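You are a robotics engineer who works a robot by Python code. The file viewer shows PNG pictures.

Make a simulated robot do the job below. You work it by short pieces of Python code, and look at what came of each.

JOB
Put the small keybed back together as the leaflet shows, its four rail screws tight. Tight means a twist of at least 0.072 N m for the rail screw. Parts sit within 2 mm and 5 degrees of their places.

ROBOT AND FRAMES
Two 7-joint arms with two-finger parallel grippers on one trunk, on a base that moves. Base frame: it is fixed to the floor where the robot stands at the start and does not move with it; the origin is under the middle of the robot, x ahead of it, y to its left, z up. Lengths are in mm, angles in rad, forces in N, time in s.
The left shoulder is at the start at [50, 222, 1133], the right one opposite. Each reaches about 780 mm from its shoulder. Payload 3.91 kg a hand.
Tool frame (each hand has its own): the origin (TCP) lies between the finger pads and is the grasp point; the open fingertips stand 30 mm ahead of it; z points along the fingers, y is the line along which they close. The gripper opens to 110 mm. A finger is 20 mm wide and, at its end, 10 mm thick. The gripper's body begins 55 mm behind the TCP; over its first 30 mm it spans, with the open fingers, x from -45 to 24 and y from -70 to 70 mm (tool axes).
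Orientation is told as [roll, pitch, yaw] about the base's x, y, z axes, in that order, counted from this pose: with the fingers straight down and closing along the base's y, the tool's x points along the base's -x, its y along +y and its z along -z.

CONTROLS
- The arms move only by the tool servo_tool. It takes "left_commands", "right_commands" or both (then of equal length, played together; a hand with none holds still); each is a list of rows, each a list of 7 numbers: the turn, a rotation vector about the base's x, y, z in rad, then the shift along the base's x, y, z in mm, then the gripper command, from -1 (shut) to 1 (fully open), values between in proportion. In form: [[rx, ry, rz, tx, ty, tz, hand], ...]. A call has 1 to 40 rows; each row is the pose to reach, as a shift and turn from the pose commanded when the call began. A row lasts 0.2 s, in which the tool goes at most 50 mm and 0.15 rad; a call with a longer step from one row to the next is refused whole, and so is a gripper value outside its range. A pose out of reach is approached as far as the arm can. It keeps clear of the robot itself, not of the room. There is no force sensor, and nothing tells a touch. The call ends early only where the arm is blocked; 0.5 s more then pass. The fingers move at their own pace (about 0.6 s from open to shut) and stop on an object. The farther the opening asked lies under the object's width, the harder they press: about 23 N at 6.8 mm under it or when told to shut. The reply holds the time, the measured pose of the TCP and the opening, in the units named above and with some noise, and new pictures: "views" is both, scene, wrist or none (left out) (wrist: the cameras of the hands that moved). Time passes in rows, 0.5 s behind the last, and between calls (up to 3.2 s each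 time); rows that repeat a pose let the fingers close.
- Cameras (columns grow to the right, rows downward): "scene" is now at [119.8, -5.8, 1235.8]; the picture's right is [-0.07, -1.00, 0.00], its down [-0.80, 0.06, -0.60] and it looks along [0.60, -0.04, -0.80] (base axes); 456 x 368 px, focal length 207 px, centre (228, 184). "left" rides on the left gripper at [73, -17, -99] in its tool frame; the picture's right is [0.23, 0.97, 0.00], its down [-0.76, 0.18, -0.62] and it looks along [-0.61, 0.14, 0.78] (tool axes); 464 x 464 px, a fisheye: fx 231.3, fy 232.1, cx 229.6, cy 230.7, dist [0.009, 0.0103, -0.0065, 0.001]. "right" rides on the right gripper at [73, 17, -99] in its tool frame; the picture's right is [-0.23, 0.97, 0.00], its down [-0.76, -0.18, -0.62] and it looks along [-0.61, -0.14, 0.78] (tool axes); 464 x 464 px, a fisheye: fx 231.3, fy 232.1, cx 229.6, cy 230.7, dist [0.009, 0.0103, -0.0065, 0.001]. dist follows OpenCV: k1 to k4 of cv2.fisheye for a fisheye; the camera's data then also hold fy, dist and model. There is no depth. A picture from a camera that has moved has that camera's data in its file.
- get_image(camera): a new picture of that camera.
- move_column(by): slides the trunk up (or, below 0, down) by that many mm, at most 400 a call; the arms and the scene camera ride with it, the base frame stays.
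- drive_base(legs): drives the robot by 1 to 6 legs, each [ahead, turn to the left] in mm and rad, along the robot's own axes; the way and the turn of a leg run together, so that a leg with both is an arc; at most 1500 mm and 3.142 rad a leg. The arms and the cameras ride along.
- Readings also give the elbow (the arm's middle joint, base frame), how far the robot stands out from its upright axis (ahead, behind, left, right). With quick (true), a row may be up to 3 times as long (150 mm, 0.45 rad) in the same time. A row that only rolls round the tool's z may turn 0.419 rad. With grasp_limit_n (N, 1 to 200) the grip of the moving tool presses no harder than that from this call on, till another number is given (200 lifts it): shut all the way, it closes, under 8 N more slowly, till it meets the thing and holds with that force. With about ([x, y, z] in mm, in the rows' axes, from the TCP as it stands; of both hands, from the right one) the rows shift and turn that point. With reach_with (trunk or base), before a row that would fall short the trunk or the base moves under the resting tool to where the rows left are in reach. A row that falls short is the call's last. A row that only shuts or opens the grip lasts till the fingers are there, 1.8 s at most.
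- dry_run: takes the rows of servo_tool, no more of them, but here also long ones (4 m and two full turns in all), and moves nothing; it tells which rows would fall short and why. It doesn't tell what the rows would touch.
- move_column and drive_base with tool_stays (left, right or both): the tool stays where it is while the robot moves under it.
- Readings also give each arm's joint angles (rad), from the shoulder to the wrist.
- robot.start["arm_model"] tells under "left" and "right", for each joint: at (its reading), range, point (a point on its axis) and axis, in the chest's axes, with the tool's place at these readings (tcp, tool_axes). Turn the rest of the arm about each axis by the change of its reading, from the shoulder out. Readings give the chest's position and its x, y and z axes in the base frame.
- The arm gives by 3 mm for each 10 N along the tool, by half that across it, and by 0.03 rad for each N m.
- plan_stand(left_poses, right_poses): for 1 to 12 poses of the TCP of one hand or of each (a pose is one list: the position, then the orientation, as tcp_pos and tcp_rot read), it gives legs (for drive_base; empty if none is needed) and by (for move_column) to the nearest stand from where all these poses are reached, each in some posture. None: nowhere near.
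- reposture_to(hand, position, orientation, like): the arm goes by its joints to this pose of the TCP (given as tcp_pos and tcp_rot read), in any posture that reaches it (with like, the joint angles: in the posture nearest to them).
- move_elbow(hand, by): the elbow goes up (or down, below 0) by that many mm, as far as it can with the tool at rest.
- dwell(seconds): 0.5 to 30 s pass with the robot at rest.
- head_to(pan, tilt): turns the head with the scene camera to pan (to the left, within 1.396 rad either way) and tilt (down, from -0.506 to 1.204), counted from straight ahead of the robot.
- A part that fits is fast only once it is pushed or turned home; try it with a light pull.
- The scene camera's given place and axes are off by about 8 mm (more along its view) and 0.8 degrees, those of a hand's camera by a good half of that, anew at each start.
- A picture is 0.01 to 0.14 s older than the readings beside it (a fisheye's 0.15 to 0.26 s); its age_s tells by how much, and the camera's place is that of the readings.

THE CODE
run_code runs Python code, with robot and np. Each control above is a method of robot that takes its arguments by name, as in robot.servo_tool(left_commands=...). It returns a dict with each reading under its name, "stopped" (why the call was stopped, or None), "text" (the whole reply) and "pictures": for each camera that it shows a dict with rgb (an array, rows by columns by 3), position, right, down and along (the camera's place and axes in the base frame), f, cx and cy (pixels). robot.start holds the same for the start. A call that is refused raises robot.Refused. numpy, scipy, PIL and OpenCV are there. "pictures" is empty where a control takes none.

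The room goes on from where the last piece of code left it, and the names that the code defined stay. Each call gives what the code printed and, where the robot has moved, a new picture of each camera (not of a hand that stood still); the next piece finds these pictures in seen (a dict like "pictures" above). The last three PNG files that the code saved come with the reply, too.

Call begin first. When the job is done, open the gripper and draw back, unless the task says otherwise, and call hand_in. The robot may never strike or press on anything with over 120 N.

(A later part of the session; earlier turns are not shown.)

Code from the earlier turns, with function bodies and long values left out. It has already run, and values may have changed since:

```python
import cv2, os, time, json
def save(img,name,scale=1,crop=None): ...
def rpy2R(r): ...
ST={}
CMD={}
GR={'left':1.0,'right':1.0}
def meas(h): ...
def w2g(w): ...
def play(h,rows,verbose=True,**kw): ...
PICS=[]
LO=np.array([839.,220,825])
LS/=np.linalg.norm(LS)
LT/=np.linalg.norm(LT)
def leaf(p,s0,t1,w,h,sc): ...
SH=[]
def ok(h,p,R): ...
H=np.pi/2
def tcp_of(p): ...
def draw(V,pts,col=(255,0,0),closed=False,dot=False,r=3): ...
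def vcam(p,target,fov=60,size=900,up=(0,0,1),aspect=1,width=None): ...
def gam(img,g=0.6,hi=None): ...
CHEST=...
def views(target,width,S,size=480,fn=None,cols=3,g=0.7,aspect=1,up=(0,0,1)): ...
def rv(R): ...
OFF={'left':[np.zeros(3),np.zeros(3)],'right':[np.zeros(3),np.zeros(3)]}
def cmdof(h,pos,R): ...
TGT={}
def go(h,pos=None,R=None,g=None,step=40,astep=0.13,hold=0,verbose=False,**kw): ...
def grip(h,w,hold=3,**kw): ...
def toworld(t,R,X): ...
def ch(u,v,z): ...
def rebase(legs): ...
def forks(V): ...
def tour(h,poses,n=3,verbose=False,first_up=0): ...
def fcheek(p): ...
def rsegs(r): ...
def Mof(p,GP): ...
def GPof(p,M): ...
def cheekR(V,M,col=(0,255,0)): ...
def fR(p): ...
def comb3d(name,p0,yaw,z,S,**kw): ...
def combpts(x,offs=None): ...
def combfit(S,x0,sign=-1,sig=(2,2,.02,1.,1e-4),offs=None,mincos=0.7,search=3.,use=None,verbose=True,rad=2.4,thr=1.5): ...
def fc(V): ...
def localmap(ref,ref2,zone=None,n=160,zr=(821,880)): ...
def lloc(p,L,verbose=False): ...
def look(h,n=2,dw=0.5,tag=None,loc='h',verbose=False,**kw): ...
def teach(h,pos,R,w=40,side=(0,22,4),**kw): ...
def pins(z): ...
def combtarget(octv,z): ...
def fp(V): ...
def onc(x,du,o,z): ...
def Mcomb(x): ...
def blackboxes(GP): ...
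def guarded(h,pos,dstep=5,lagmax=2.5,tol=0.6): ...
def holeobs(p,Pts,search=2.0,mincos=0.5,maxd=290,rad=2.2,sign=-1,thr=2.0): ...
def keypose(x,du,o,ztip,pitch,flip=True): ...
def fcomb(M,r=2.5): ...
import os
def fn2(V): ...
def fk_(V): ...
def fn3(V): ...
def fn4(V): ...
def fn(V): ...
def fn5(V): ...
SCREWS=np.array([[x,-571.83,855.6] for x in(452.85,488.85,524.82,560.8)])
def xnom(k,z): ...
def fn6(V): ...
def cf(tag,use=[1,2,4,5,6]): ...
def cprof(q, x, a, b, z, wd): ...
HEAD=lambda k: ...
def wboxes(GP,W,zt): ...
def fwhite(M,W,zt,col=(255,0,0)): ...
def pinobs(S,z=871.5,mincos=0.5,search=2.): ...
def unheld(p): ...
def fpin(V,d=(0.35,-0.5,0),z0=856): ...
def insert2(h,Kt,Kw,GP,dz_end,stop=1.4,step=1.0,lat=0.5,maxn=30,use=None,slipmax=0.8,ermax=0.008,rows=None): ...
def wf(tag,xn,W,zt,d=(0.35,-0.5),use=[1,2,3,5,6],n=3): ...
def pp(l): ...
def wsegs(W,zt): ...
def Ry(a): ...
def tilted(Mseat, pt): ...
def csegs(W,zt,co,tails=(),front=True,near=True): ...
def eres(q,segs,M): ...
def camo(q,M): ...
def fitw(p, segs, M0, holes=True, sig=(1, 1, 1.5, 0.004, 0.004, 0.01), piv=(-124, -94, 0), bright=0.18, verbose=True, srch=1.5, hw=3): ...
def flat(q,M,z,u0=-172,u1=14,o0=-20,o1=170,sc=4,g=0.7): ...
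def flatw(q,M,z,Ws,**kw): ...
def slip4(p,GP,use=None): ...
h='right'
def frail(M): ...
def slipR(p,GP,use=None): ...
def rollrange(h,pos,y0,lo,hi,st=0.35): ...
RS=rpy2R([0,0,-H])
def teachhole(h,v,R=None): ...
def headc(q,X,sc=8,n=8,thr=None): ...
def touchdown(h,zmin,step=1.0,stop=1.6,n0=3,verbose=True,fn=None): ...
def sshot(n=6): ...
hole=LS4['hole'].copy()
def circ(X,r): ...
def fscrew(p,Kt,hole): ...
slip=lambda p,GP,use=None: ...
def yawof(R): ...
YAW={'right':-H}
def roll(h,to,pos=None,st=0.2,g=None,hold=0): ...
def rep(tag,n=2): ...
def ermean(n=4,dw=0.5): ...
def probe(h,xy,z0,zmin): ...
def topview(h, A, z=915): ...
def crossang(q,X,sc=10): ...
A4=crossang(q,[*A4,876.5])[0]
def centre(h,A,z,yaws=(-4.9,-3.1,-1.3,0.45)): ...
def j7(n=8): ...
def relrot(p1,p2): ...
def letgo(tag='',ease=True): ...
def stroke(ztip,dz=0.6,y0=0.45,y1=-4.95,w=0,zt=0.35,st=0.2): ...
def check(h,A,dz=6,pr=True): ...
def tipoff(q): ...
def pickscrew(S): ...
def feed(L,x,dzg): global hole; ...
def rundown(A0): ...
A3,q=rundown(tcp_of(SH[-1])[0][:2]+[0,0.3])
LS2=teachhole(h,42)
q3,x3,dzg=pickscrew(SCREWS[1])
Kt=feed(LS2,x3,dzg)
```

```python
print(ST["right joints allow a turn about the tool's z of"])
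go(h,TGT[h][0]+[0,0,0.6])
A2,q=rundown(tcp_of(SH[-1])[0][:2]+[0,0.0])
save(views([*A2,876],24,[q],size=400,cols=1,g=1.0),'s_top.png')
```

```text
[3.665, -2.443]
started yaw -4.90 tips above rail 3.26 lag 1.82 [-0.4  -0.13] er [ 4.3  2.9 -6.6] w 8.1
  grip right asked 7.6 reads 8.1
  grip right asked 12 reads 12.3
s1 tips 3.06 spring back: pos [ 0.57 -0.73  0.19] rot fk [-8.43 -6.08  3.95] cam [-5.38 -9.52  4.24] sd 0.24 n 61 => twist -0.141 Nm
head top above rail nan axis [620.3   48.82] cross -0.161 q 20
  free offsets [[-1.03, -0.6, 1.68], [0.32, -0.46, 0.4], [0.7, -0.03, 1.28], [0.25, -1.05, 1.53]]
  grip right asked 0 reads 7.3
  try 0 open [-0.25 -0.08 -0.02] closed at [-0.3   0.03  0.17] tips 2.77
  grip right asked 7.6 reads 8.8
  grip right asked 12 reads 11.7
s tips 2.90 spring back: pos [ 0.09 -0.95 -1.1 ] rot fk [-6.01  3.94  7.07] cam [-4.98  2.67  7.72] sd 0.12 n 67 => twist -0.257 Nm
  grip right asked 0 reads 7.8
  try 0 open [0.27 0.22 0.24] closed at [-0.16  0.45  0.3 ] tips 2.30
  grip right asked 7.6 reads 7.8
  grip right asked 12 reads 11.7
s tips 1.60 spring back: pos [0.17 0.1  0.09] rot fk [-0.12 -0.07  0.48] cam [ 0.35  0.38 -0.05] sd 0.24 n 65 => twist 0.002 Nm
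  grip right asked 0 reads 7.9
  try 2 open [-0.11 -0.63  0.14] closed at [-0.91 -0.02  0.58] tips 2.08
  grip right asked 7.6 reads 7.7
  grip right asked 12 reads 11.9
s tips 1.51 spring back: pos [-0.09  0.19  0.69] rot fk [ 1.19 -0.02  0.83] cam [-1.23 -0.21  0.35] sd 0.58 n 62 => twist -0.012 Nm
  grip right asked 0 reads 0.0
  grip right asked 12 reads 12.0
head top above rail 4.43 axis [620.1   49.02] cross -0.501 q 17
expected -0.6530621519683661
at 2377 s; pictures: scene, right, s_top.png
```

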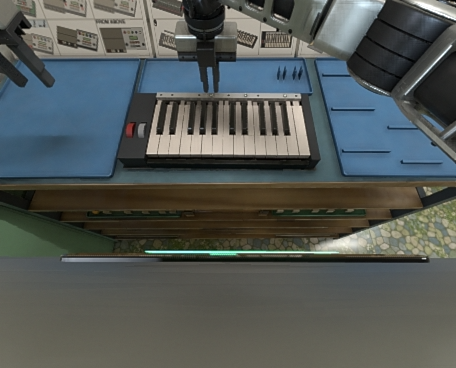

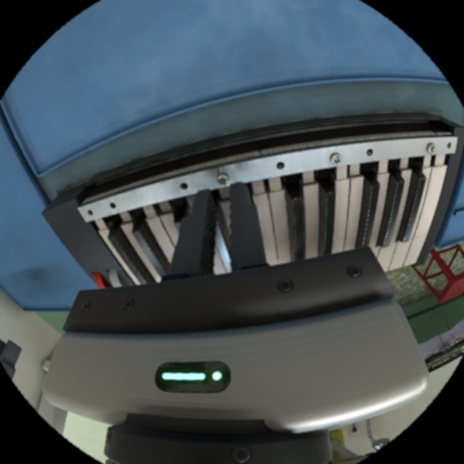

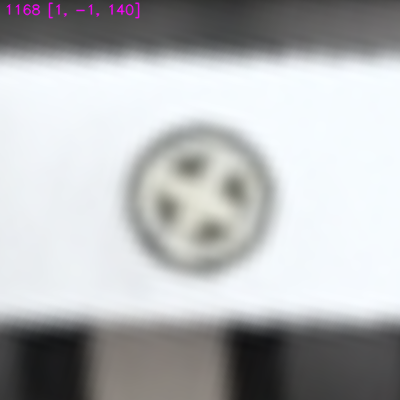

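```python
go(h,[*A2,960],step=15); roll(h,-H,st=0.3); go(h,[560,-100,1000],RS)
rebase([[0,0.17]])
go(h,[580,-20,1000],RS); YAW[h]=-H
X=ch(0,138.1,0); print(ok(h,[X[0],X[1],903],RS),ok(h,[X[0],X[1],990],RS),ok(h,[*SCREWS[0][:2],882],RS))
for pos_ in([590,60,990],[600,30,970],[610,90,975],[600,0,985]): go(h,pos_,RS); look(h,n=1,dw=0.5)
print(CHEST['xy'],ST['robot x, y, heading'])
```

```text
None [111.3, 2.2, 0.176] [110.9, -0.7, 1159.0] [0.9848, 0.1736, 0.0001] [530.0, 293.0, 556.0, 418.0]
(True, 'every row is in reach') (True, 'every row is in reach') (True, 'every row is in reach')
[111.   -0.8] [111.3, 2.2, 0.176]
at 2389 s; pictures: scene, right, left
```

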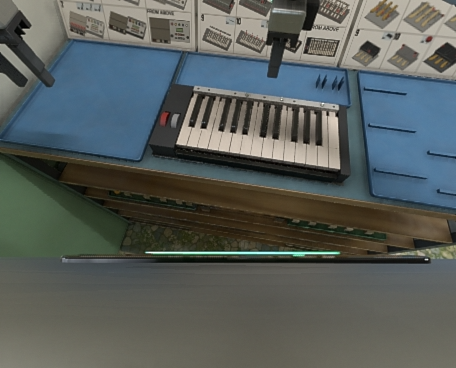

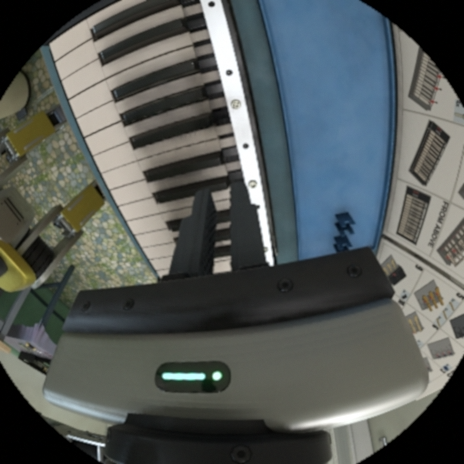

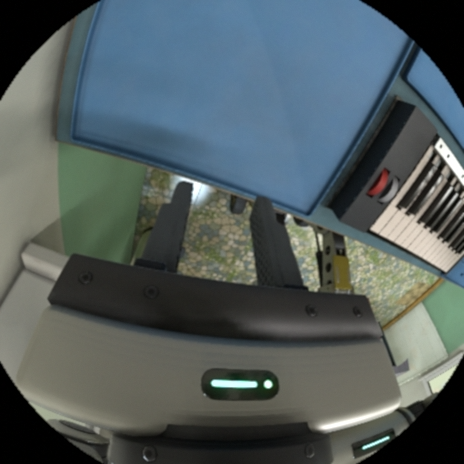

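```python
for i in range(8): go(h,[600+5*(i%3),20+12*i,975+5*(i%2)],RS); look(h,n=1,dw=0.5)
print(CHEST['xy'],CHEST['w'])
LS1=teachhole(h,138.1); q=LS1['ref']
save(views(ch(0,138.1,872),60,[q,SH[-2]],size=450,cols=2,fn=lambda V:draw(V,circ(LS1['hole'],2.7))),'hole1.png')
go(h,[580,0,1000],RS,step=35); go(h,[540,-300,990],RS,step=35)
q3,x3,dzg=pickscrew(SCREWS[0])
save(views(tcp_of(q3)[0]+[0,0,-44],40,[q3],size=450,cols=1,fn=fscrew(q3,np.array([[x3,0,56.]]),[*SCREWS[0][:2],852]),g=0.8),'s_pick.png')
```

```text
[111.   -0.8] 0.25
  local map 29 z [844.84 865.05 867.72 870.01 875.44]
   hole 138.1 [ 0.69 -0.41] q 45.6 r 2.47
   [ 453.28 -571.8   890.47] [-1.11 -0.82]
   [ 451.75 -572.82  889.14] [0.71 0.51]
   [ 451.9  -572.79  889.23] [0.69 0.5 ]
   [ 451.96 -571.42  889.59] [ 0.54 -0.55]
   [ 452.88 -571.32  883.73] [ 0.34 -0.72]
   [ 452.88 -572.11  883.7 ] [-0.24  0.02]
   [ 452.47 -572.67  883.48] [-0.35 -0.19]
   [ 452.47 -572.67  883.47] [-0.28 -0.18]
   [ 452.26 -572.63  882.36] [-0.17  0.42]
  grip right asked 0 reads 8.1
  tip offset 0.5999999999999999 by head 0.42080119851420933 w 8.1
at 2427 s; pictures: scene, right, hole1.png, s_pick.png
```

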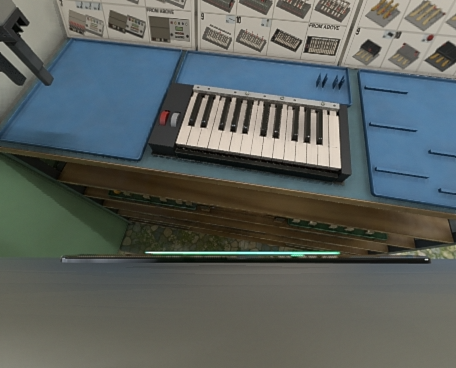

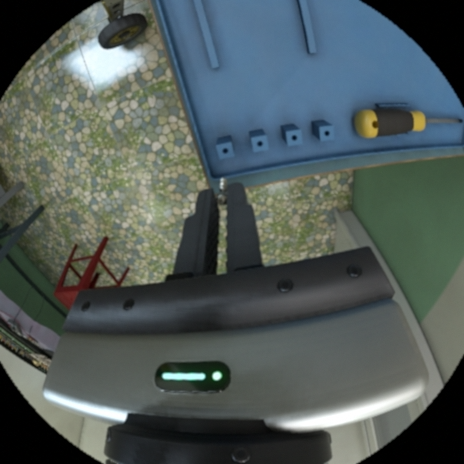

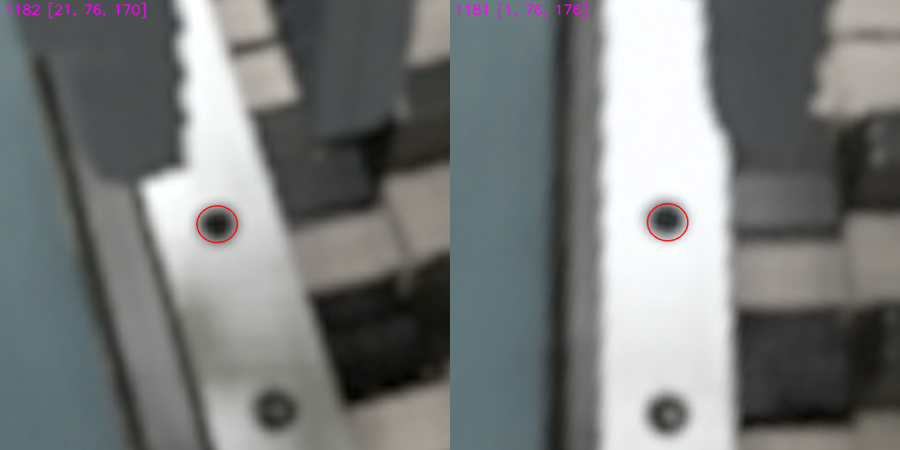

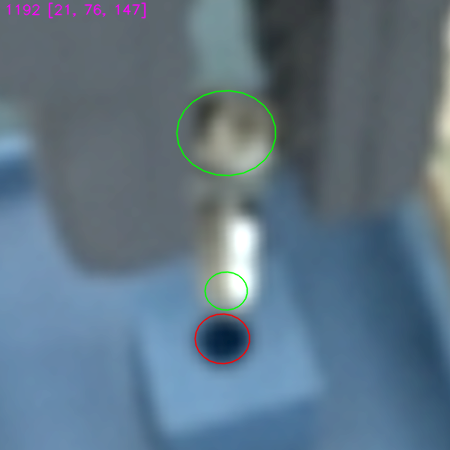

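```python
Kt=feed(LS1,x3,dzg); print(ST["right joints allow a turn about the tool's z of"])
```

```text
align 0 mean [-1.21  0.28  0.28] lat 1.24 latr 0.00 zspread 0.00 er [-0.7 -1.9  5.3] n (None, 21, 0.11)
  align 1 mean [0.31 0.41 0.15] lat 0.52 latr 0.00 zspread 0.00 er [ 0.1 -1.4  4.9] n (None, 23, 0.18)
  align 2 mean [ 0.49 -0.42  0.3 ] lat 0.64 latr 0.00 zspread 0.00 er [ 0.1 -2.1  4.9] n (None, 21, 0.2)
  align 3 mean [-0.26 -0.2   0.45] lat 0.32 latr 0.00 zspread 0.00 er [-0.3 -1.7  4.8] n (None, 21, 0.21)
  ins [-0.24 -0.2   5.53] lat 0.31 lag 0.53 er [-0.  -2.5  4.6] slip [0. 0.] 0 (None, 22, 0.17)
  ins [ 0.6  -0.    4.33] lat 0.60 lag 0.33 er [-0.4 -1.4  5. ] slip [0. 0.] 0 (None, 22, 0.2)
  ins [-0.42 -0.17  3.2 ] lat 0.45 lag 0.20 er [ 0.3 -1.7  4.5] slip [0. 0.] 0 (None, 17, 0.18)
  ins [-0.35 -0.2   2.33] lat 0.41 lag 0.33 er [-0.2 -1.1  4.7] slip [0. 0.] 0 (None, 22, 0.23)
  ins [-0.44 -0.23  1.17] lat 0.49 lag 0.17 er [ 0.3 -1.6  4.5] slip [0. 0.] 0 (None, 22, 0.21)
  ins [-0.42 -0.13  1.03] lat 0.44 lag 1.03 er [-0.4 -2.1  4.9] slip [0. 0.] 0 (None, 20, 0.23)
  ins [-0.39 -0.22 -0.92] lat 0.44 lag 0.08 er [ 0.2 -1.9  5. ] slip [0. 0.] 0 (None, 22, 0.22)
  ins [-0.39 -0.2  -1.91] lat 0.44 lag 0.09 er [-0.6 -1.5  4.9] slip [0. 0.] 0 (None, 22, 0.2)
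  ins [-0.5  -0.19 -2.99] lat 0.53 lag 0.01 er [-0.2 -1.7  4.8] slip [0. 0.] 0 (None, 24, 0.21)
  reached
  ins [-1.33 -0.36 -4.94] lat 1.38 lag 0.06 er [-0.  -1.5  4.9] slip [0. 0.] 0 (None, 23, 0.25)
  ins [ 0.37 -0.33 -6.59] lat 0.50 lag 0.41 er [ 0.3 -1.6  5.5] slip [0. 0.] 0 (None, 22, 0.32)
  ins [-0.7  -0.48 -8.5 ] lat 0.85 lag 0.50 er [-0.4 -1.5  4.7] slip [0. 0.] 0 (None, 21, 0.29)
  ins [  0.46  -0.48 -10.45] lat 0.67 lag 0.55 er [ 0.1 -1.5  5. ] slip [0. 0.] 0 (None, 23, 0.35)
  ins [ -0.75   0.31 -12.7 ] lat 0.81 lag 0.30 er [ 0.1 -1.8  5.4] slip [0. 0.] 0 (None, 20, 0.29)
  ins [ -0.    -0.05 -14.08] lat 0.05 lag 0.92 er [ 0.7 -1.3  5. ] slip [0. 0.] 0 (None, 18, 0.38)
  ins [  0.48   0.25 -16.29] lat 0.54 lag 0.71 er [ 0.1 -1.5  5.5] slip [0. 0.] 0 (None, 21, 0.43)
  ins [  0.67  -0.85 -18.44] lat 1.09 lag 0.56 er [ 0.3 -0.2  5.2] slip [0. 0.] 0 (None, 22, 0.42)
  reached
  ins [  0.83  -0.82 -19.46] lat 1.17 lag 0.54 er [ 0.  -1.4  4.8] slip [0. 0.] 0 (None, 15, 0.39)
  ins [  0.88   0.46 -19.9 ] lat 0.99 lag 1.10 er [ 0.3 -2.5  5.4] slip [0. 0.] 0 (None, 16, 0.24)
  ins [  0.15   0.46 -22.37] lat 0.48 lag -0.37 er [-0.4 -1.9  4.8] slip [0. 0.] 0 0
  ins [  0.45  -0.74 -22.84] lat 0.86 lag 0.16 er [-0.5 -0.4  4.7] slip [0. 0.] 0 0
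  ins [  0.29  -0.33 -22.73] lat 0.43 lag 1.27 er [-0.7 -0.9  5.2] slip [0. 0.] 0 0
  ins [  0.15  -0.25 -24.08] lat 0.29 lag 0.92 er [-3.4  1.8  4.2] slip [0. 0.] 0 0
  ins [  0.58  -0.52 -23.77] lat 0.78 lag 2.23 er [-1.4  1.2  4.7] slip [0. 0.] 0 0
  resistance
depth [  0.58  -0.54 -23.77]
[3.491, -2.443]
at 2466 s; pictures: scene, right, s_ins.png
```

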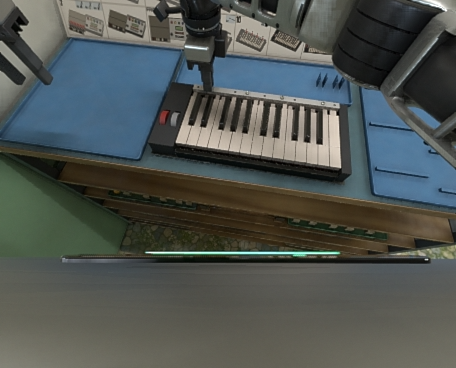

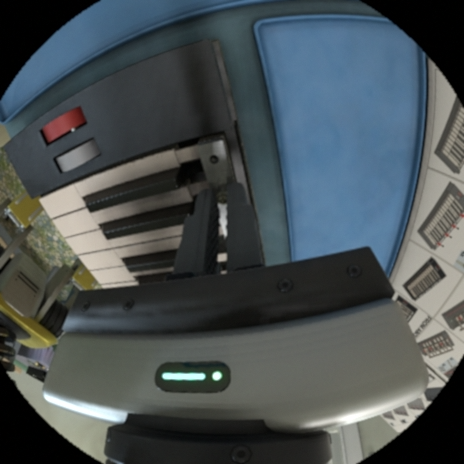

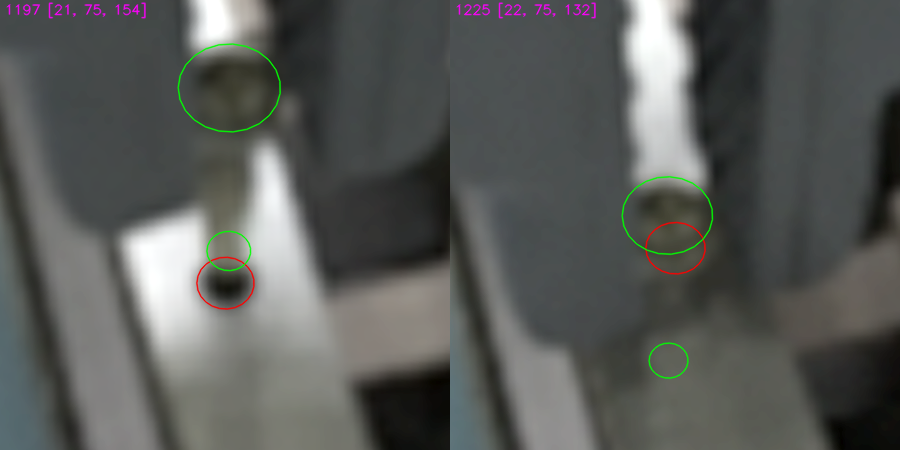

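```python
go(h,TGT[h][0]+[0,0,0.6])
A1,q=rundown(tcp_of(SH[-1])[0][:2]+[-0.3,0.3])
save(views([*A1,876],24,[q],size=400,cols=1,g=1.0),'s_top.png')
```

```text
started yaw -4.90 tips above rail 1.31 lag 0.35 [0.16 1.07] er [ 2.4 -1.   0.3] w 8.1
  grip right asked 7.6 reads 8.6
  grip right asked 12 reads 11.7
s1 tips 1.31 spring back: pos [-0.56 -0.18 -0.54] rot fk [-1.13 -1.05  0.07] cam [-0.26  0.66 -0.17] sd 0.72 n 68 => twist 0.006 Nm
head top above rail nan axis [620.86 144.51] cross -0.170 q 18
  free offsets [[0.22, 0.09, 0.48], [0.18, 0.77, 0.04], [0.07, 0.61, -0.35], [0.74, 0.21, 0.12]]
  grip right asked 0 reads 7.7
  try 1 open [ 0.16  0.13 -0.2 ] closed at [ 0.14  0.05 -0.13] tips 2.47
  grip right asked 7.6 reads 8.6
  grip right asked 12 reads 11.8
s tips 3.04 spring back: pos [ 0.18 -0.3  -0.22] rot fk [-1.06  0.35 -1.73] cam [-0.95  1.93 -1.75] sd 0.12 n 65 => twist 0.058 Nm
  grip right asked 0 reads 7.9
  try 1 open [ 0.62  0.07 -0.06] closed at [ 0.65 -0.36 -0.27] tips 1.73
  grip right asked 7.6 reads 7.9
  grip right asked 12 reads 12.0
s tips 0.70 spring back: pos [-0.08 -0.85 -0.93] rot fk [-6.78 -0.19  2.93] cam [-4.59 -0.19  3.04] sd 0.55 n 60 => twist -0.101 Nm
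  grip right asked 0 reads 8.0
  try 1 open [-0.54 -0.4   0.08] closed at [-0.54 -0.32  0.15] tips 1.65
  grip right asked 7.6 reads 8.0
  grip right asked 12 reads 12.3
s tips 0.80 spring back: pos [-1.18 -0.63 -0.07] rot fk [6.43 1.17 9.39] cam [8.51 0.47 8.56] sd 0.30 n 68 => twist -0.285 Nm
  grip right asked 0 reads 0.0
  grip right asked 12 reads 12.1
head top above rail 3.78 axis [620.76 144.31] cross -0.496 q 18
expected -0.6617180903656203
at 2573 s; pictures: scene, right, s_top.png
```

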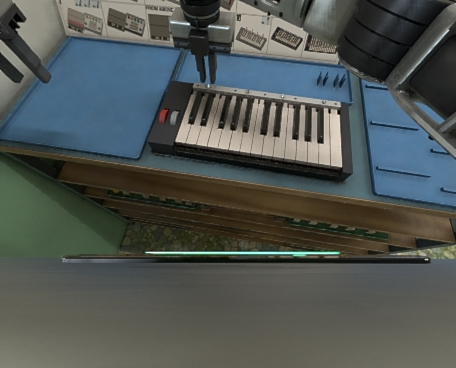

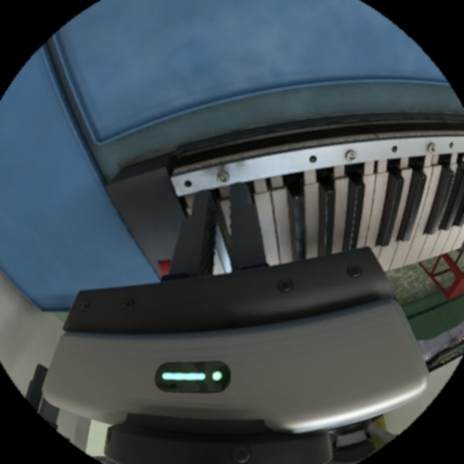

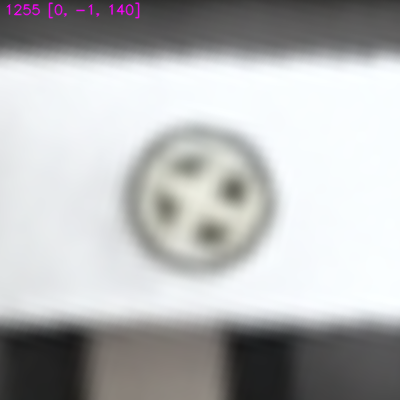

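```python
print(LO,LS,LT)
cand=[]
for s in PICS+SH:
    if s.get('name') in('left','right') and s['along'][0]>0.5: cand.append((s['id'],s['name'],np.round(s['position']).tolist(),np.round(s['along'],2).tolist(),s in PICS if 0 else ''))
print(len(cand)); print(cand[:30])
print(sorted([f for f in os.listdir('.') if 'leaf' in f or f.startswith('L') or f.startswith('l')])[:40])
```

```text
[839. 220. 825.] [-0.02 -1.    0.  ] [ 0.48 -0.01  0.88]
332
[(0, 'left', [441.0, 22.0, 1109.0], [0.97, 0.14, -0.21], ''), (1, 'left', [440.0, 144.0, 1107.0], [0.97, 0.14, -0.21], ''), (2, 'left', [439.0, -76.0, 1106.0], [0.97, 0.14, -0.21], ''), (3, 'left', [713.0, 168.0, 1017.0], [0.99, 0.14, 0.09], ''), (4, 'left', [713.0, 168.0, 1017.0], [0.99, 0.14, 0.09], ''), (5, 'left', [743.0, 167.0, 1002.0], [0.99, 0.14, 0.09], ''), (6, 'left', [743.0, 167.0, 1002.0], [0.99, 0.14, 0.09], ''), (7, 'left', [743.0, 167.0, 1002.0], [0.99, 0.14, 0.09], ''), (8, 'left', [757.0, 62.0, 1026.0], [0.99, 0.14, 0.09], ''), (9, 'left', [757.0, 62.0, 1026.0], [0.99, 0.14, 0.09], ''), (10, 'left', [757.0, 62.0, 1026.0], [0.99, 0.14, 0.09], ''), (11, 'left', [757.0, 62.0, 1026.0], [0.99, 0.14, 0.09], ''), (12, 'left', [757.0, 62.0, 1026.0], [0.99, 0.14, 0.09], ''), (13, 'left', [703.0, 64.0, 925.0], [0.99, 0.14, 0.09], ''), (14, 'left', [703.0, 64.0, 925.0], [0.99, 0.14, 0.09], ''), (15, 'left', [703.0, 64.0, 925.0], [0.99, 0.14, 0.09], ''), (16, 'left', [703.0, 64.0, 925.0], [0.99, 0.14, 0.09], ''), (17, 'left', [703.0, 64.0, 925.0], [0.99, 0.14, 0.09], ''), (18, 'left', [705.0, 162.0, 927.0], [0.99, 0.14, 0.09], ''), (19, 'left', [705.0, 162.0, 927.0], [0.99, 0.14, 0.09], ''), (20, 'left', [705.0, 162.0, 927.0], [0.99, 0.14, 0.09], ''), (21, 'left', [705.0, 162.0, 927.0], [0.99, 0.14, 0.09], ''), (22, 'left',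 [705.0, 162.0, 927.0], [0.99, 0.14, 0.09], ''), (23, 'right', [750.0, -58.0, 1019.0], [0.99, -0.14, 0.09], ''), (24, 'right', [750.0, -58.0, 1019.0], [0.99, -0.14, 0.09], ''), (25, 'right', [750.0, -58.0, 1019.0], [0.99, -0.14, 0.09], ''), (26, 'right', [750.0, -58.0, 1019.0], [0.99, -0.14, 0.09], ''), (27, 'right', [750.0, -58.0, 1019.0], [0.99, -0.14, 0.09], ''), (28, 'right', [758.0, -144.0, 1030.0], [0.99, -0.14, 0.09], ''), (29, 'right', [758.0, -144.0, 1030.0], [0.99, -0.14, 0.09], '')]
['leaf10.png']
at 2573 s; pictures: none, as the robot has not moved
```

```python
a=dict(PICS[17]); a['rgb']=np.mean([PICS[i]['rgb'] for i in range(13,18)],0).astype(np.uint8)
b=[s for s in SH if s['id']==499][0]
save(np.vstack([leaf(a,20,125,280,110,4.6),leaf(b,170,125,280,110,4.6)]),'leafrow.png')
```

```text
at 2573 s; pictures: leafrow.png
```

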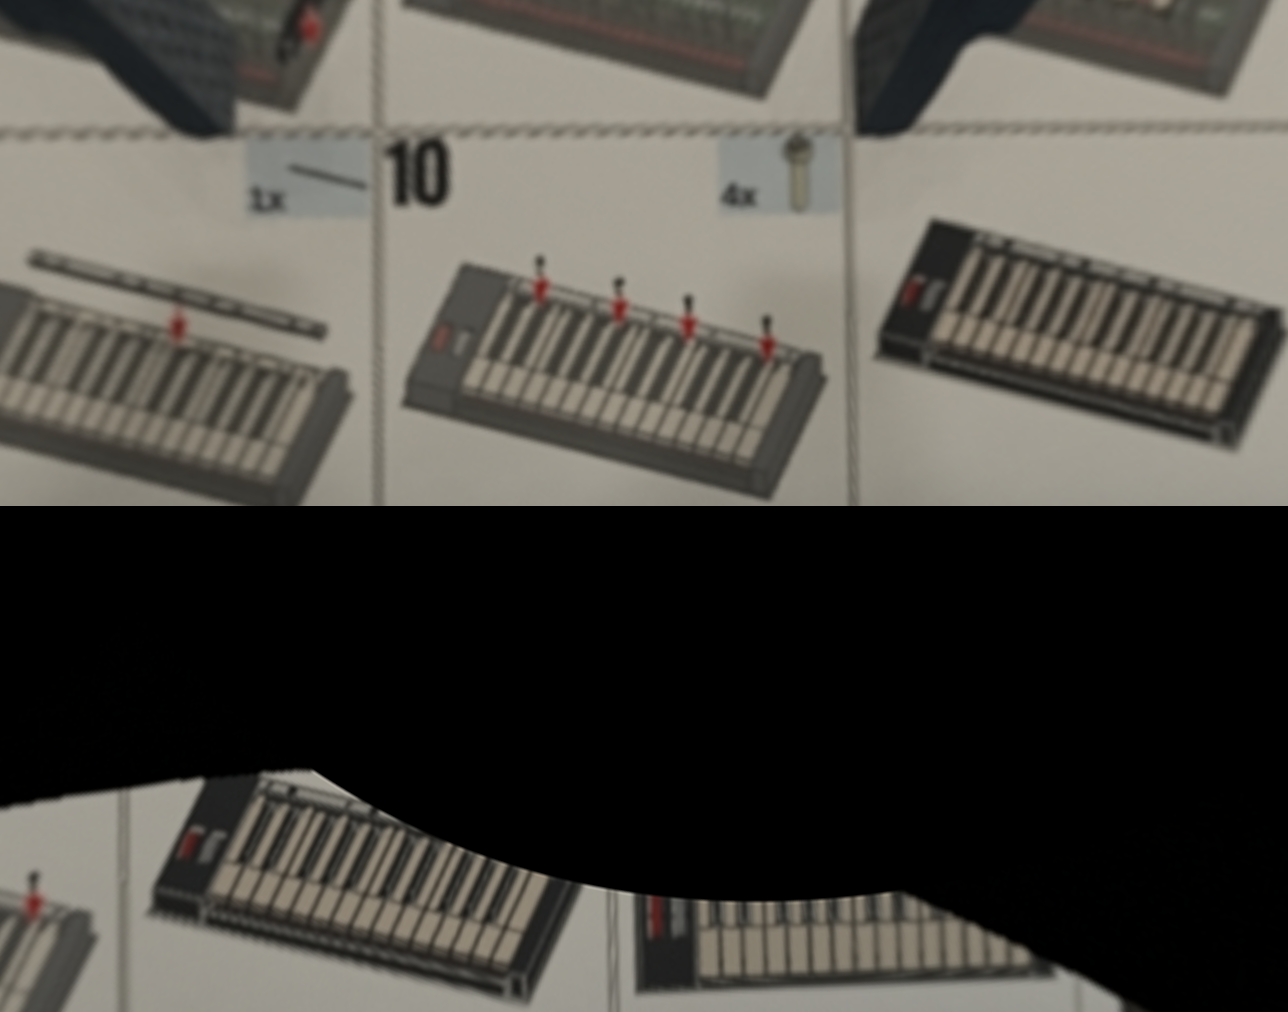

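```python
def logturn(y1,z1=None,st=0.15,pics=None):
    y0=YAW[h]; p0=TGT[h][0].copy(); n=int(round(abs(y1-y0)/st)); out=[]
    for i in range(1,n+1):
        pos=p0.copy()
        if z1 is not None: pos[2]=p0[2]+(z1-p0[2])*i/n
        roll(h,y0+(y1-y0)*i/n,pos,st=0.08); p=look(h,n=1,dw=0.5); t,R=tcp_of(p); er=rv(R@TGT[h][1].T)*1000
        out.append([YAW[h],er[2],*(t-TGT[h][0]),ST[h+'_width']])
        if pics is not None: pics.append(p)
        else: SH[-1]['rgb']=SH[-1]['rgb'][:1,:1]
    return np.array(out)
def headstrip(ps,A,z=875,cols=9,size=150):
    ims=[]
    for p in ps:
        t,R=tcp_of(p); V=vcam(p,[t[0],t[1],z],size=size,width=14); im=np.ascontiguousarray(gam(V['rgb'],0.6)); cv2.putText(im,'%.2f'%yawof(R),(2,12),0,.4,(255,0,255),1); ims.append(im)
    while len(ims)%cols: ims.append(ims[0]*0)
    return np.vstack([np.hstack(ims[i:i+cols]) for i in range(0,len(ims),cols)])
# free-air baseline over the screw
roll(h,0.45,[*A1,912],st=0.14)
B=logturn(-4.95,st=0.2); print('free er_z',B[:,1].round(1),'mean %.2f sd %.2f'%(B[:,1].mean(),B[:,1].std()),'pos',B[:,2:5].mean(0).round(2),B[:,2:5].std(0).round(2))
OFF[h][0]=OFF[h][0]-B[:,2:5].mean(0)
```

```text
free er_z [-0.4 -0.4  1.1 -0.8  1.5 -2.7  1.8  0.7  2.7 -1.2  1.6  4.7 -0.5 -1.4  4.  -0.4  2.2 -3.1 -1.1  2.8 -1.7  2.6  4.8  0.3  1.2  5.4 -0.5] mean 0.86 sd 2.24 pos [-0.14 -0.01 -0.29] [0.45 0.59 0.48]
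at 2618 s; pictures: scene, right
```

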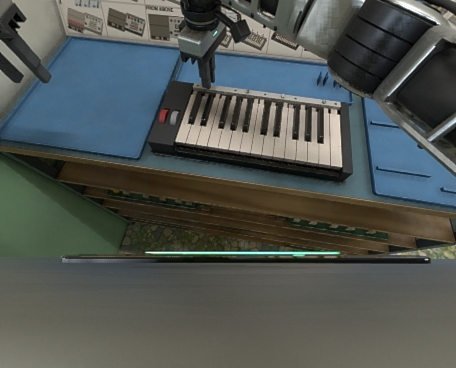

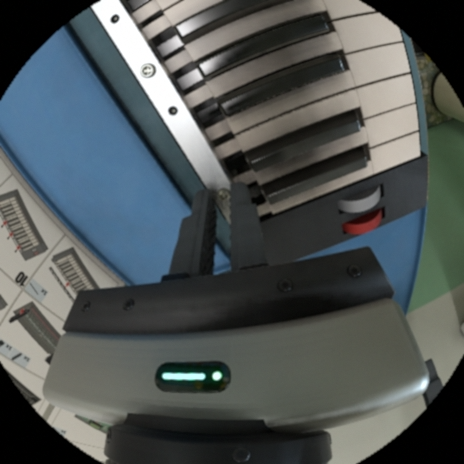

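```python
def gripat(A,ztip,y0=0.45,zt=0.35):
    go(h,[*A,max(TGT[h][0][2],902.2+ztip+1)],step=3); roll(h,y0,[*A,902.2+ztip+4],st=0.14 if TGT[h][0][2]>902.2+ztip+4.01 else 0.35); go(h,[*A,902.2+ztip],step=1.5)
    for i in range(7):
        p=look(h,n=1,dw=0.5); e=tcp_of(p)[0]-TGT[h][0]
        if (abs(e[2])<zt and np.abs(e[:2]).max()<0.6) or i==6: break
        go(h,[*A,902.2+ztip+2]); roll(h,y0-0.3,st=0.35); roll(h,y0,st=0.35); go(h,[*A,902.2+ztip]-0.4*e*(i>1),step=1); TGT[h]=(TGT[h][0],TGT[h][1])
    grip(h,0,hold=5); print('  try',i,'open',e.round(2))
gripat(A1,1.0)
PS=[]; B1=logturn(-4.95,z1=902.2+0.5,st=0.2,pics=PS); print(B1[:,1].round(1)); print(B1[:,5]); print(B1[:,2:5].mean(0).round(2),B1[:,2:5].std(0).round(2))
save(headstrip(PS,A1),'strip.png')
```

```text
grip right asked 0 reads 7.4
  try 0 open [-0.1  -0.43 -0.15]
[-0.   4.7 -1.6 -0.1  0.7 -1.   1.8 -1.6  1.6  1.4 -3.7 -4.1 -3.2 -0.5 -0.2  3.6 -1.7  2.   0.1  1.2 -0.1  2.   3.6  2.4  2.4 -0.3 -2.1]
[7.6 7.6 7.5 7.6 7.6 7.6 7.6 7.6 7.6 7.6 7.5 7.6 7.6 7.6 7.6 7.6 7.6 7.8 7.8 7.8 7.8 7.8 7.8 7.3 7.4 7.5 7.5]
[0.3  0.3  0.32] [0.44 0.5  0.24]
at 2667 s; pictures: scene, right, strip.png
```

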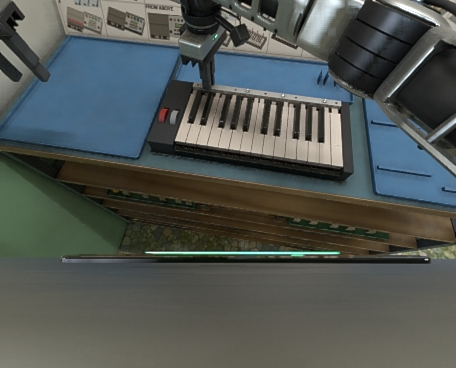

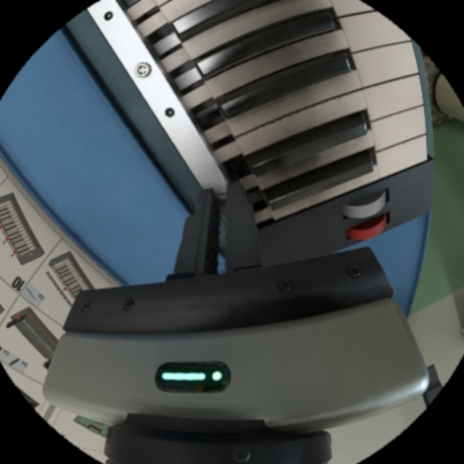

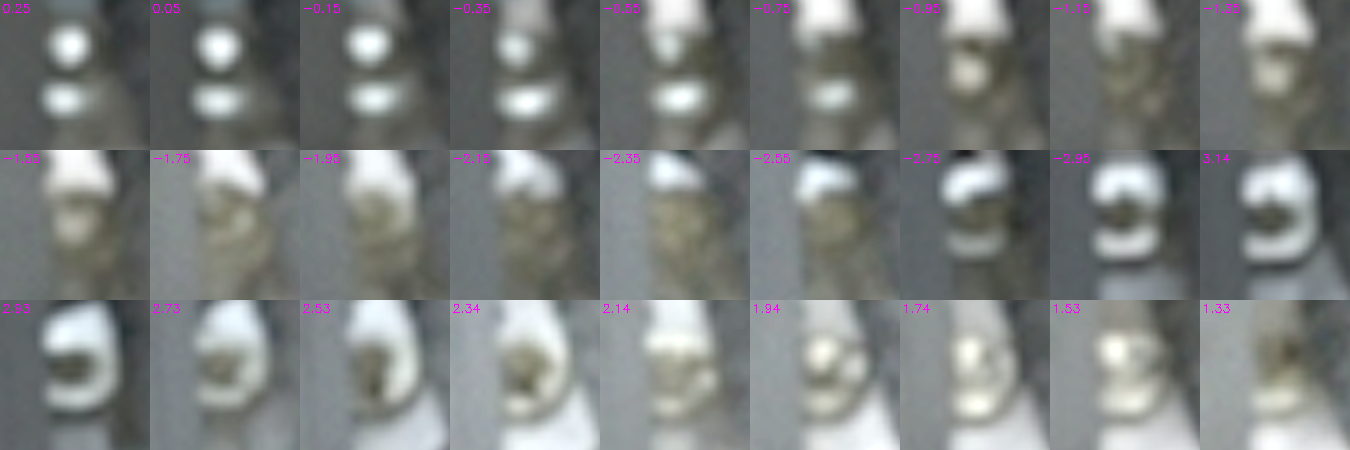

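```python
def release(): grip(h,7.6,hold=4); grip(h,12,hold=4)
wrap=lambda a:(a+np.pi/4)%H-np.pi/4
release(); a_prev=c_=-0.496
q,c=check(h,A1,4); print('if it turned fully',wrap(a_prev-5.4),'slip mod 90deg',wrap(c[1]-(a_prev-5.4)))
```

```text
grip right asked 7.6 reads 8.2
  grip right asked 12 reads 12.5
  grip right asked 0 reads 0.0
  grip right asked 12 reads 12.0
head top above rail 3.51 axis [621.46 143.91] cross -0.599 q 16
if it turned fully 0.38718530717958544 slip mod 90deg 0.5845678865588404
at 2690 s; pictures: scene, right
```

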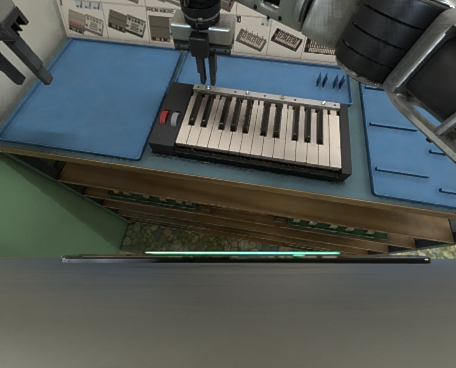

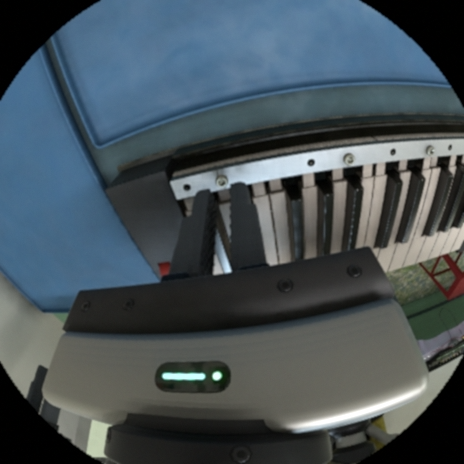

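```python
A1=(c[0]+A1)/2; a_prev=c[1]
gripat(A1,0.7)
B2=logturn(-4.95,st=0.2); print(B2[:,1].round(1),'mean %.2f sd %.2f'%(B2[:,1].mean(),B2[:,1].std())); print(B2[:,5]); print(B2[:,2:5].mean(0).round(2),B2[:,2:5].std(0).round(2))
release(); q,c=check(h,A1,4,pr=False); print('advance mod 90deg',wrap(a_prev-c[1]),'if it turned fully',wrap(5.4))
save(views([*A1,876],24,[q],size=400,cols=1,g=1.0),'s_top.png')
```

```text
grip right asked 0 reads 7.7
  try 6 open [-0.41  0.11  0.62]
[ 2.3 -2.  -1.8 -0.9  2.  -2.9  0.4 -6.3  2.2  2.7 -1.4 -0.6 -1.7  1.7 -0.5 -1.5  3.1 -2.2 -0.9 -0.6 -0.1 -3.4 -7.2 -1.2  0.5  0.8  3.7] mean -0.58 sd 2.54
[7.6 7.6 7.5 7.6 7.7 8.  7.5 7.4 7.6 7.6 7.5 7.4 7.5 7.6 7.9 7.4 7.3 7.6 7.4 7.3 7.4 7.5 7.9 7.7 7.6 7.6 7.5]
[0.14 0.1  0.63] [0.49 0.45 0.46]
  grip right asked 7.6 reads 8.6
  grip right asked 12 reads 12.5
head top above rail nan axis [621.31 144.61] cross 0.477 q 17
advance mod 90deg 0.49477920402564113 if it turned fully 0.6876110196153107
at 2767 s; pictures: scene, s_top.png
```

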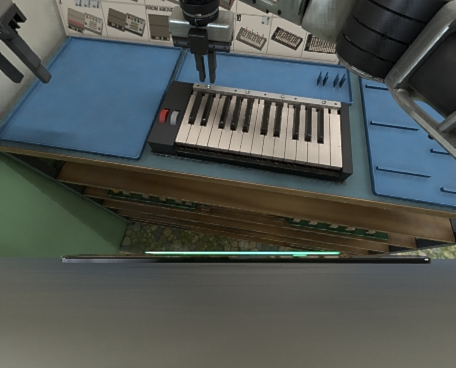

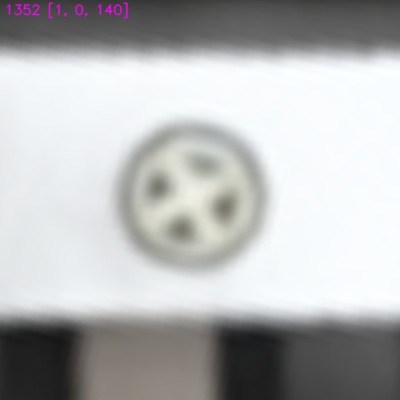

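```python
def peek(A):
    go(h,TGT[h][0]+[0,0,12],step=4); go(h,TGT[h][0]*[1,1,0]+[0,0,921],step=8); q=topview(h,A,912); c=crossang(q,[*A,876]); go(h,TGT[h][0]+[0,0,8],step=8); go(h,[*A,920],step=15); return q,c
def short(A,a_prev,da=0.7,ztip=0.5):
    gripat(A,ztip,y0=-np.pi+da); roll(h,-np.pi,st=0.1,hold=2); p=look(h,n=1,dw=0.5); t,R=tcp_of(p); er=rv(R@TGT[h][1].T)*1000
    release(); q,c=peek(A); adv=(a_prev-c[1]+0.35)%H-0.35; print('hand %.2f screw %.2f  er_z %.1f tips %.2f axis'%(da,adv,er[2],t[2]-902.2),c[0].round(2)); return c[1],adv,c[0]
a_prev=c[1]
for i in range(2): a_prev,adv,Ax=short(A1,a_prev)
```

```text
grip right asked 0 reads 7.9
  try 4 open [-0.33  0.31  0.23]
  grip right asked 7.6 reads 8.9
  grip right asked 12 reads 11.6
Traceback (most recent call last):
  File "code214", line 2, in peek
    go(h,TGT[h][0]+[0,0,12],step=4); go(h,TGT[h][0]*[1,1,0]+[0,0,921],step=8); q=topview(h,A,912); c=crossang(q,[*A,876]); go(h,TGT[h][0]+[0,0,8],step=8); go(h,[*A,920],step=15); return q,c
                                                                                 ~~~~~~~^^^^^^^^^
  File "code193", line 14, in topview
    R=rpy2R([0,0,y]); c=R@HE[h][0]; roll(h,y,[A[0]-c[0],A[1]-c[1],z+8],st=0.15); go(h,[A[0]-c[0],A[1]-c[1],z],step=4); return look(h,n=5,dw=0.6)
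                                    ~~~~^^^^^^^^^^^^^^^^^^^^^^^^^^^^^^^^^^^^^^^
  File "code191", line 8, in roll
    r=play(h,rows,False); YAW[h]=to; TGT[h]=(p1,rpy2R([0,0,to]))
  File "code4", line 30, in play
    r=upd(robot.servo_tool(**{h+'_commands':enc(h,ch)},**kw))
          ~~~~~~~~~~~~~~~~^^^^^^^^^^^^^^^^^^^^^^^^^^^^^^^^^^
Refused: row 1 steps farther than a row can; nothing moved
at 2790 s; pictures: scene
```

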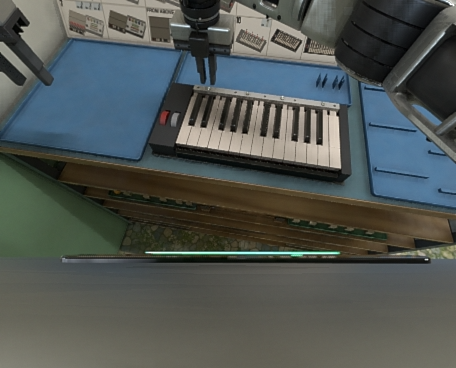

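```python
def roll(h,to,pos=None,st=0.2,g=None,hold=0):
    y0=YAW[h]; p0=TGT[h][0]; p1=p0 if pos is None else np.array(pos,float); n=max(1,int(np.ceil(abs(to-y0)/st-1e-9)),int(np.ceil(np.linalg.norm(p1-p0)/20))); rows=[]
    for i in range(1,n+1):
        c,Cq=cmdof(h,p0+(p1-p0)*i/n,rpy2R([0,0,y0+(to-y0)*i/n])); rows.append((c,Cq,GR[h] if g is None else g))
    rows+=[rows[-1]]*hold
    r=play(h,rows,False); YAW[h]=to; TGT[h]=(p1,rpy2R([0,0,to]))
    if r['stopped']: raise RuntimeError(r['stopped'])
    e=rv(meas(h)[1]@CMD[h][1].T)
    if abs(e[2])>0.04: print('  roll short',e)
    return r
q=topview(h,A1,912); c=crossang(q,[*A1,876]); go(h,TGT[h][0]+[0,0,8],step=8); go(h,[*A1,920],step=15)
print('screw advanced',(a_prev-c[1]+0.35)%H-0.35); a_prev=c[1]
a_prev,adv,Ax=short(A1,a_prev)
```

```text
screw advanced 0.005799191875448473
  grip right asked 0 reads 7.4
  try 1 open [-0.11 -0.6   0.19]
  grip right asked 7.6 reads 8.5
  grip right asked 12 reads 12.6
hand 0.70 screw 0.00  er_z -5.3 tips 0.91 axis [621.71 144.11]
at 2813 s; pictures: scene
```

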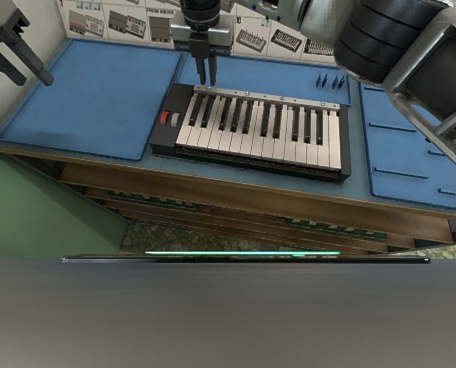

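```python
AX={1:(A1+Ax)/2}; CR={1:a_prev}
def seatfinger(A0,n):
    go(h,[*TGT[h][0][:2],935],step=10); go(h,[*A0,935],step=20); go(h,[*A0,921],step=10)
    q=topview(h,A0,912); c=crossang(q,[*A0,876]); A=c[0]; go(h,TGT[h][0]+[0,0,8],step=8); go(h,[*A,920],step=15); print('axis',A.round(2),'cross %.2f'%c[1])
    for zt in [1.4,0.9,0.7][-n:]:
        gripat(A,zt); roll(h,-4.95,[*A,902.2+max(zt-0.7,0.4)],st=0.2); release()
    go(h,TGT[h][0]+[0,0,8],step=4); roll(h,-np.pi,st=0.35); q,c=peek(A); a=c[1]
    for i in range(3):
        a,adv,Ax=short(A,a)
        if adv<0.15: break
        gripat(A,0.6); roll(h,-4.95,st=0.2); release(); go(h,TGT[h][0]+[0,0,8],step=4); roll(h,-np.pi,st=0.35); q,c=peek(A); a=c[1]
    return (A+Ax)/2,a
AX[2],CR[2]=seatfinger(A2+[0.9,-0.9],3)
```

```text
axis [620.6   48.32] cross -0.51
  grip right asked 0 reads 7.7
  try 1 open [-0.54 -0.29 -0.21]
  grip right asked 7.6 reads 7.7
  grip right asked 12 reads 11.6
  grip right asked 0 reads 7.8
  try 6 open [-0.23 -1.16 -0.1 ]
  grip right asked 7.6 reads 8.5
  grip right asked 12 reads 12.5
  grip right asked 0 reads 7.7
  try 4 open [0.03 0.04 0.23]
  grip right asked 7.6 reads 8.7
  grip right asked 12 reads 11.4
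  grip right asked 0 reads 7.8
  try 6 open [ 1.1  -0.51  0.45]
  grip right asked 7.6 reads 8.1
  grip right asked 12 reads 11.9
hand 0.70 screw 0.00  er_z 0.3 tips 0.63 axis [621.1   47.82]
at 2946 s; pictures: scene, right
```

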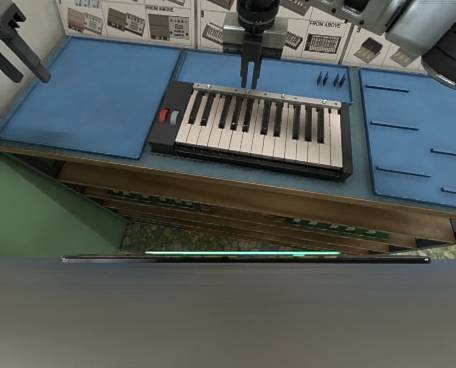

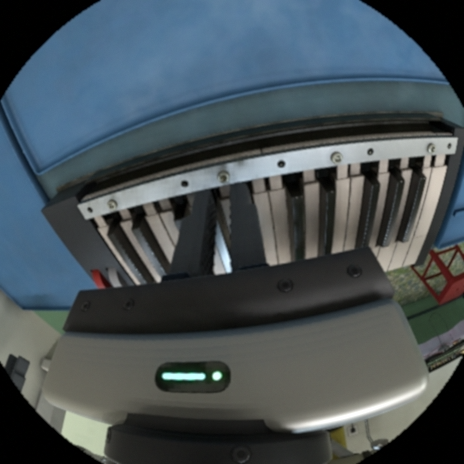

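```python
AX[3],CR[3]=seatfinger(A3+[0.8,-0.9],2)
AX[4],CR[4]=seatfinger(A4+[0.6,-0.9],1)
print(AX,CR)
```

```text
axis [620.12 -36.03] cross -0.55
  grip right asked 0 reads 7.9
  try 6 open [ 0.49 -0.07  1.11]
  grip right asked 7.6 reads 8.5
  grip right asked 12 reads 12.3
  grip right asked 0 reads 7.5
  try 6 open [ 0.8  -0.16  1.42]
  grip right asked 7.6 reads 8.3
  grip right asked 12 reads 11.8
  grip right asked 0 reads 7.5
  try 3 open [ 0.52  0.36 -0.04]
  grip right asked 7.6 reads 7.7
  grip right asked 12 reads 12.0
hand 0.70 screw -0.02  er_z 1.6 tips 1.12 axis [620.42 -36.13]
axis [ 620.4 -132.1] cross 0.37
  grip right asked 0 reads 7.8
  try 5 open [0.26 0.56 0.32]
  grip right asked 7.6 reads 8.5
  grip right asked 12 reads 11.6
  grip right asked 0 reads 7.7
  try 2 open [ 0.47 -0.49  0.12]
  grip right asked 7.6 reads 8.3
  grip right asked 12 reads 12.3
hand 0.70 screw 0.07  er_z -3.0 tips 0.18 axis [ 619.8 -132.1]
{1: array([621.41, 144.11]), 2: array([620.85,  48.07]), 3: array([620.27, -36.08]), 4: array([ 620.1, -132.1])} {1: np.float64(0.4676121290951754), 2: np.float64(-0.05223408229277176), 3: np.float64(-0.17828766554153616), 4: np.float64(-0.4768872602374164)}
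at 3127 s; pictures: scene, right
```

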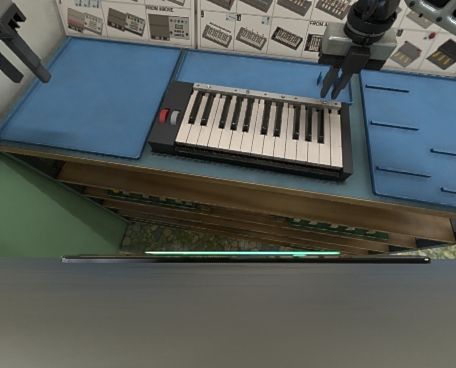

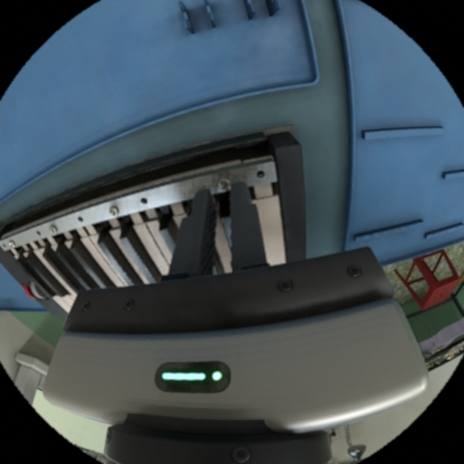

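```python
go(h,[600,-140,990],step=20); go(h,[560,-450,990],[0,0,-np.pi],g=w2g(50))
SD=tour(h,[([580,-547,935],[0,0,-np.pi]),([660,-547,935],[0,0.2,-np.pi]),([740,-547,925],[0,0.6,-np.pi]),([650,-560,930],[0,0,-H]),([660,-600,925],[0.5,0,-H]),([700,-580,930],[0,0.3,-2.2]),([640,-545,930],[0,0,-4.3]),([640,-590,930],[0,0.15,-4.6])],n=4)
for q in SD: print(q['id'],q['position'].round(),q['along'].round(2))
save(views([665,-569,842],150,SD,size=460,cols=3,g=0.8),'drv1.png')
```

```text
skip [700, -580, 930] [0, 0.3, -2.2] right hand would fall short: row 1 (row 1: joint 4 at its end (1 is at the shoulder); short by 20.0 mm and 0.3
1424 [ 656. -569. 1038.] [-0.61  0.14 -0.78]
1425 [ 716. -569. 1052.] [-0.44  0.14 -0.89]
1426 [ 744. -569. 1054.] [-0.06  0.13 -0.99]
1427 [ 672. -485. 1035.] [-0.13 -0.61 -0.78]
1428 [ 630. -524. 1027.] [ 0.26 -0.61 -0.75]
1429 [ 651. -623. 1035.] [-0.12  0.61 -0.78]
1430 [ 625. -651. 1046.] [ 0.08  0.5  -0.86]
at 3147 s; pictures: scene, right, drv1.png
```

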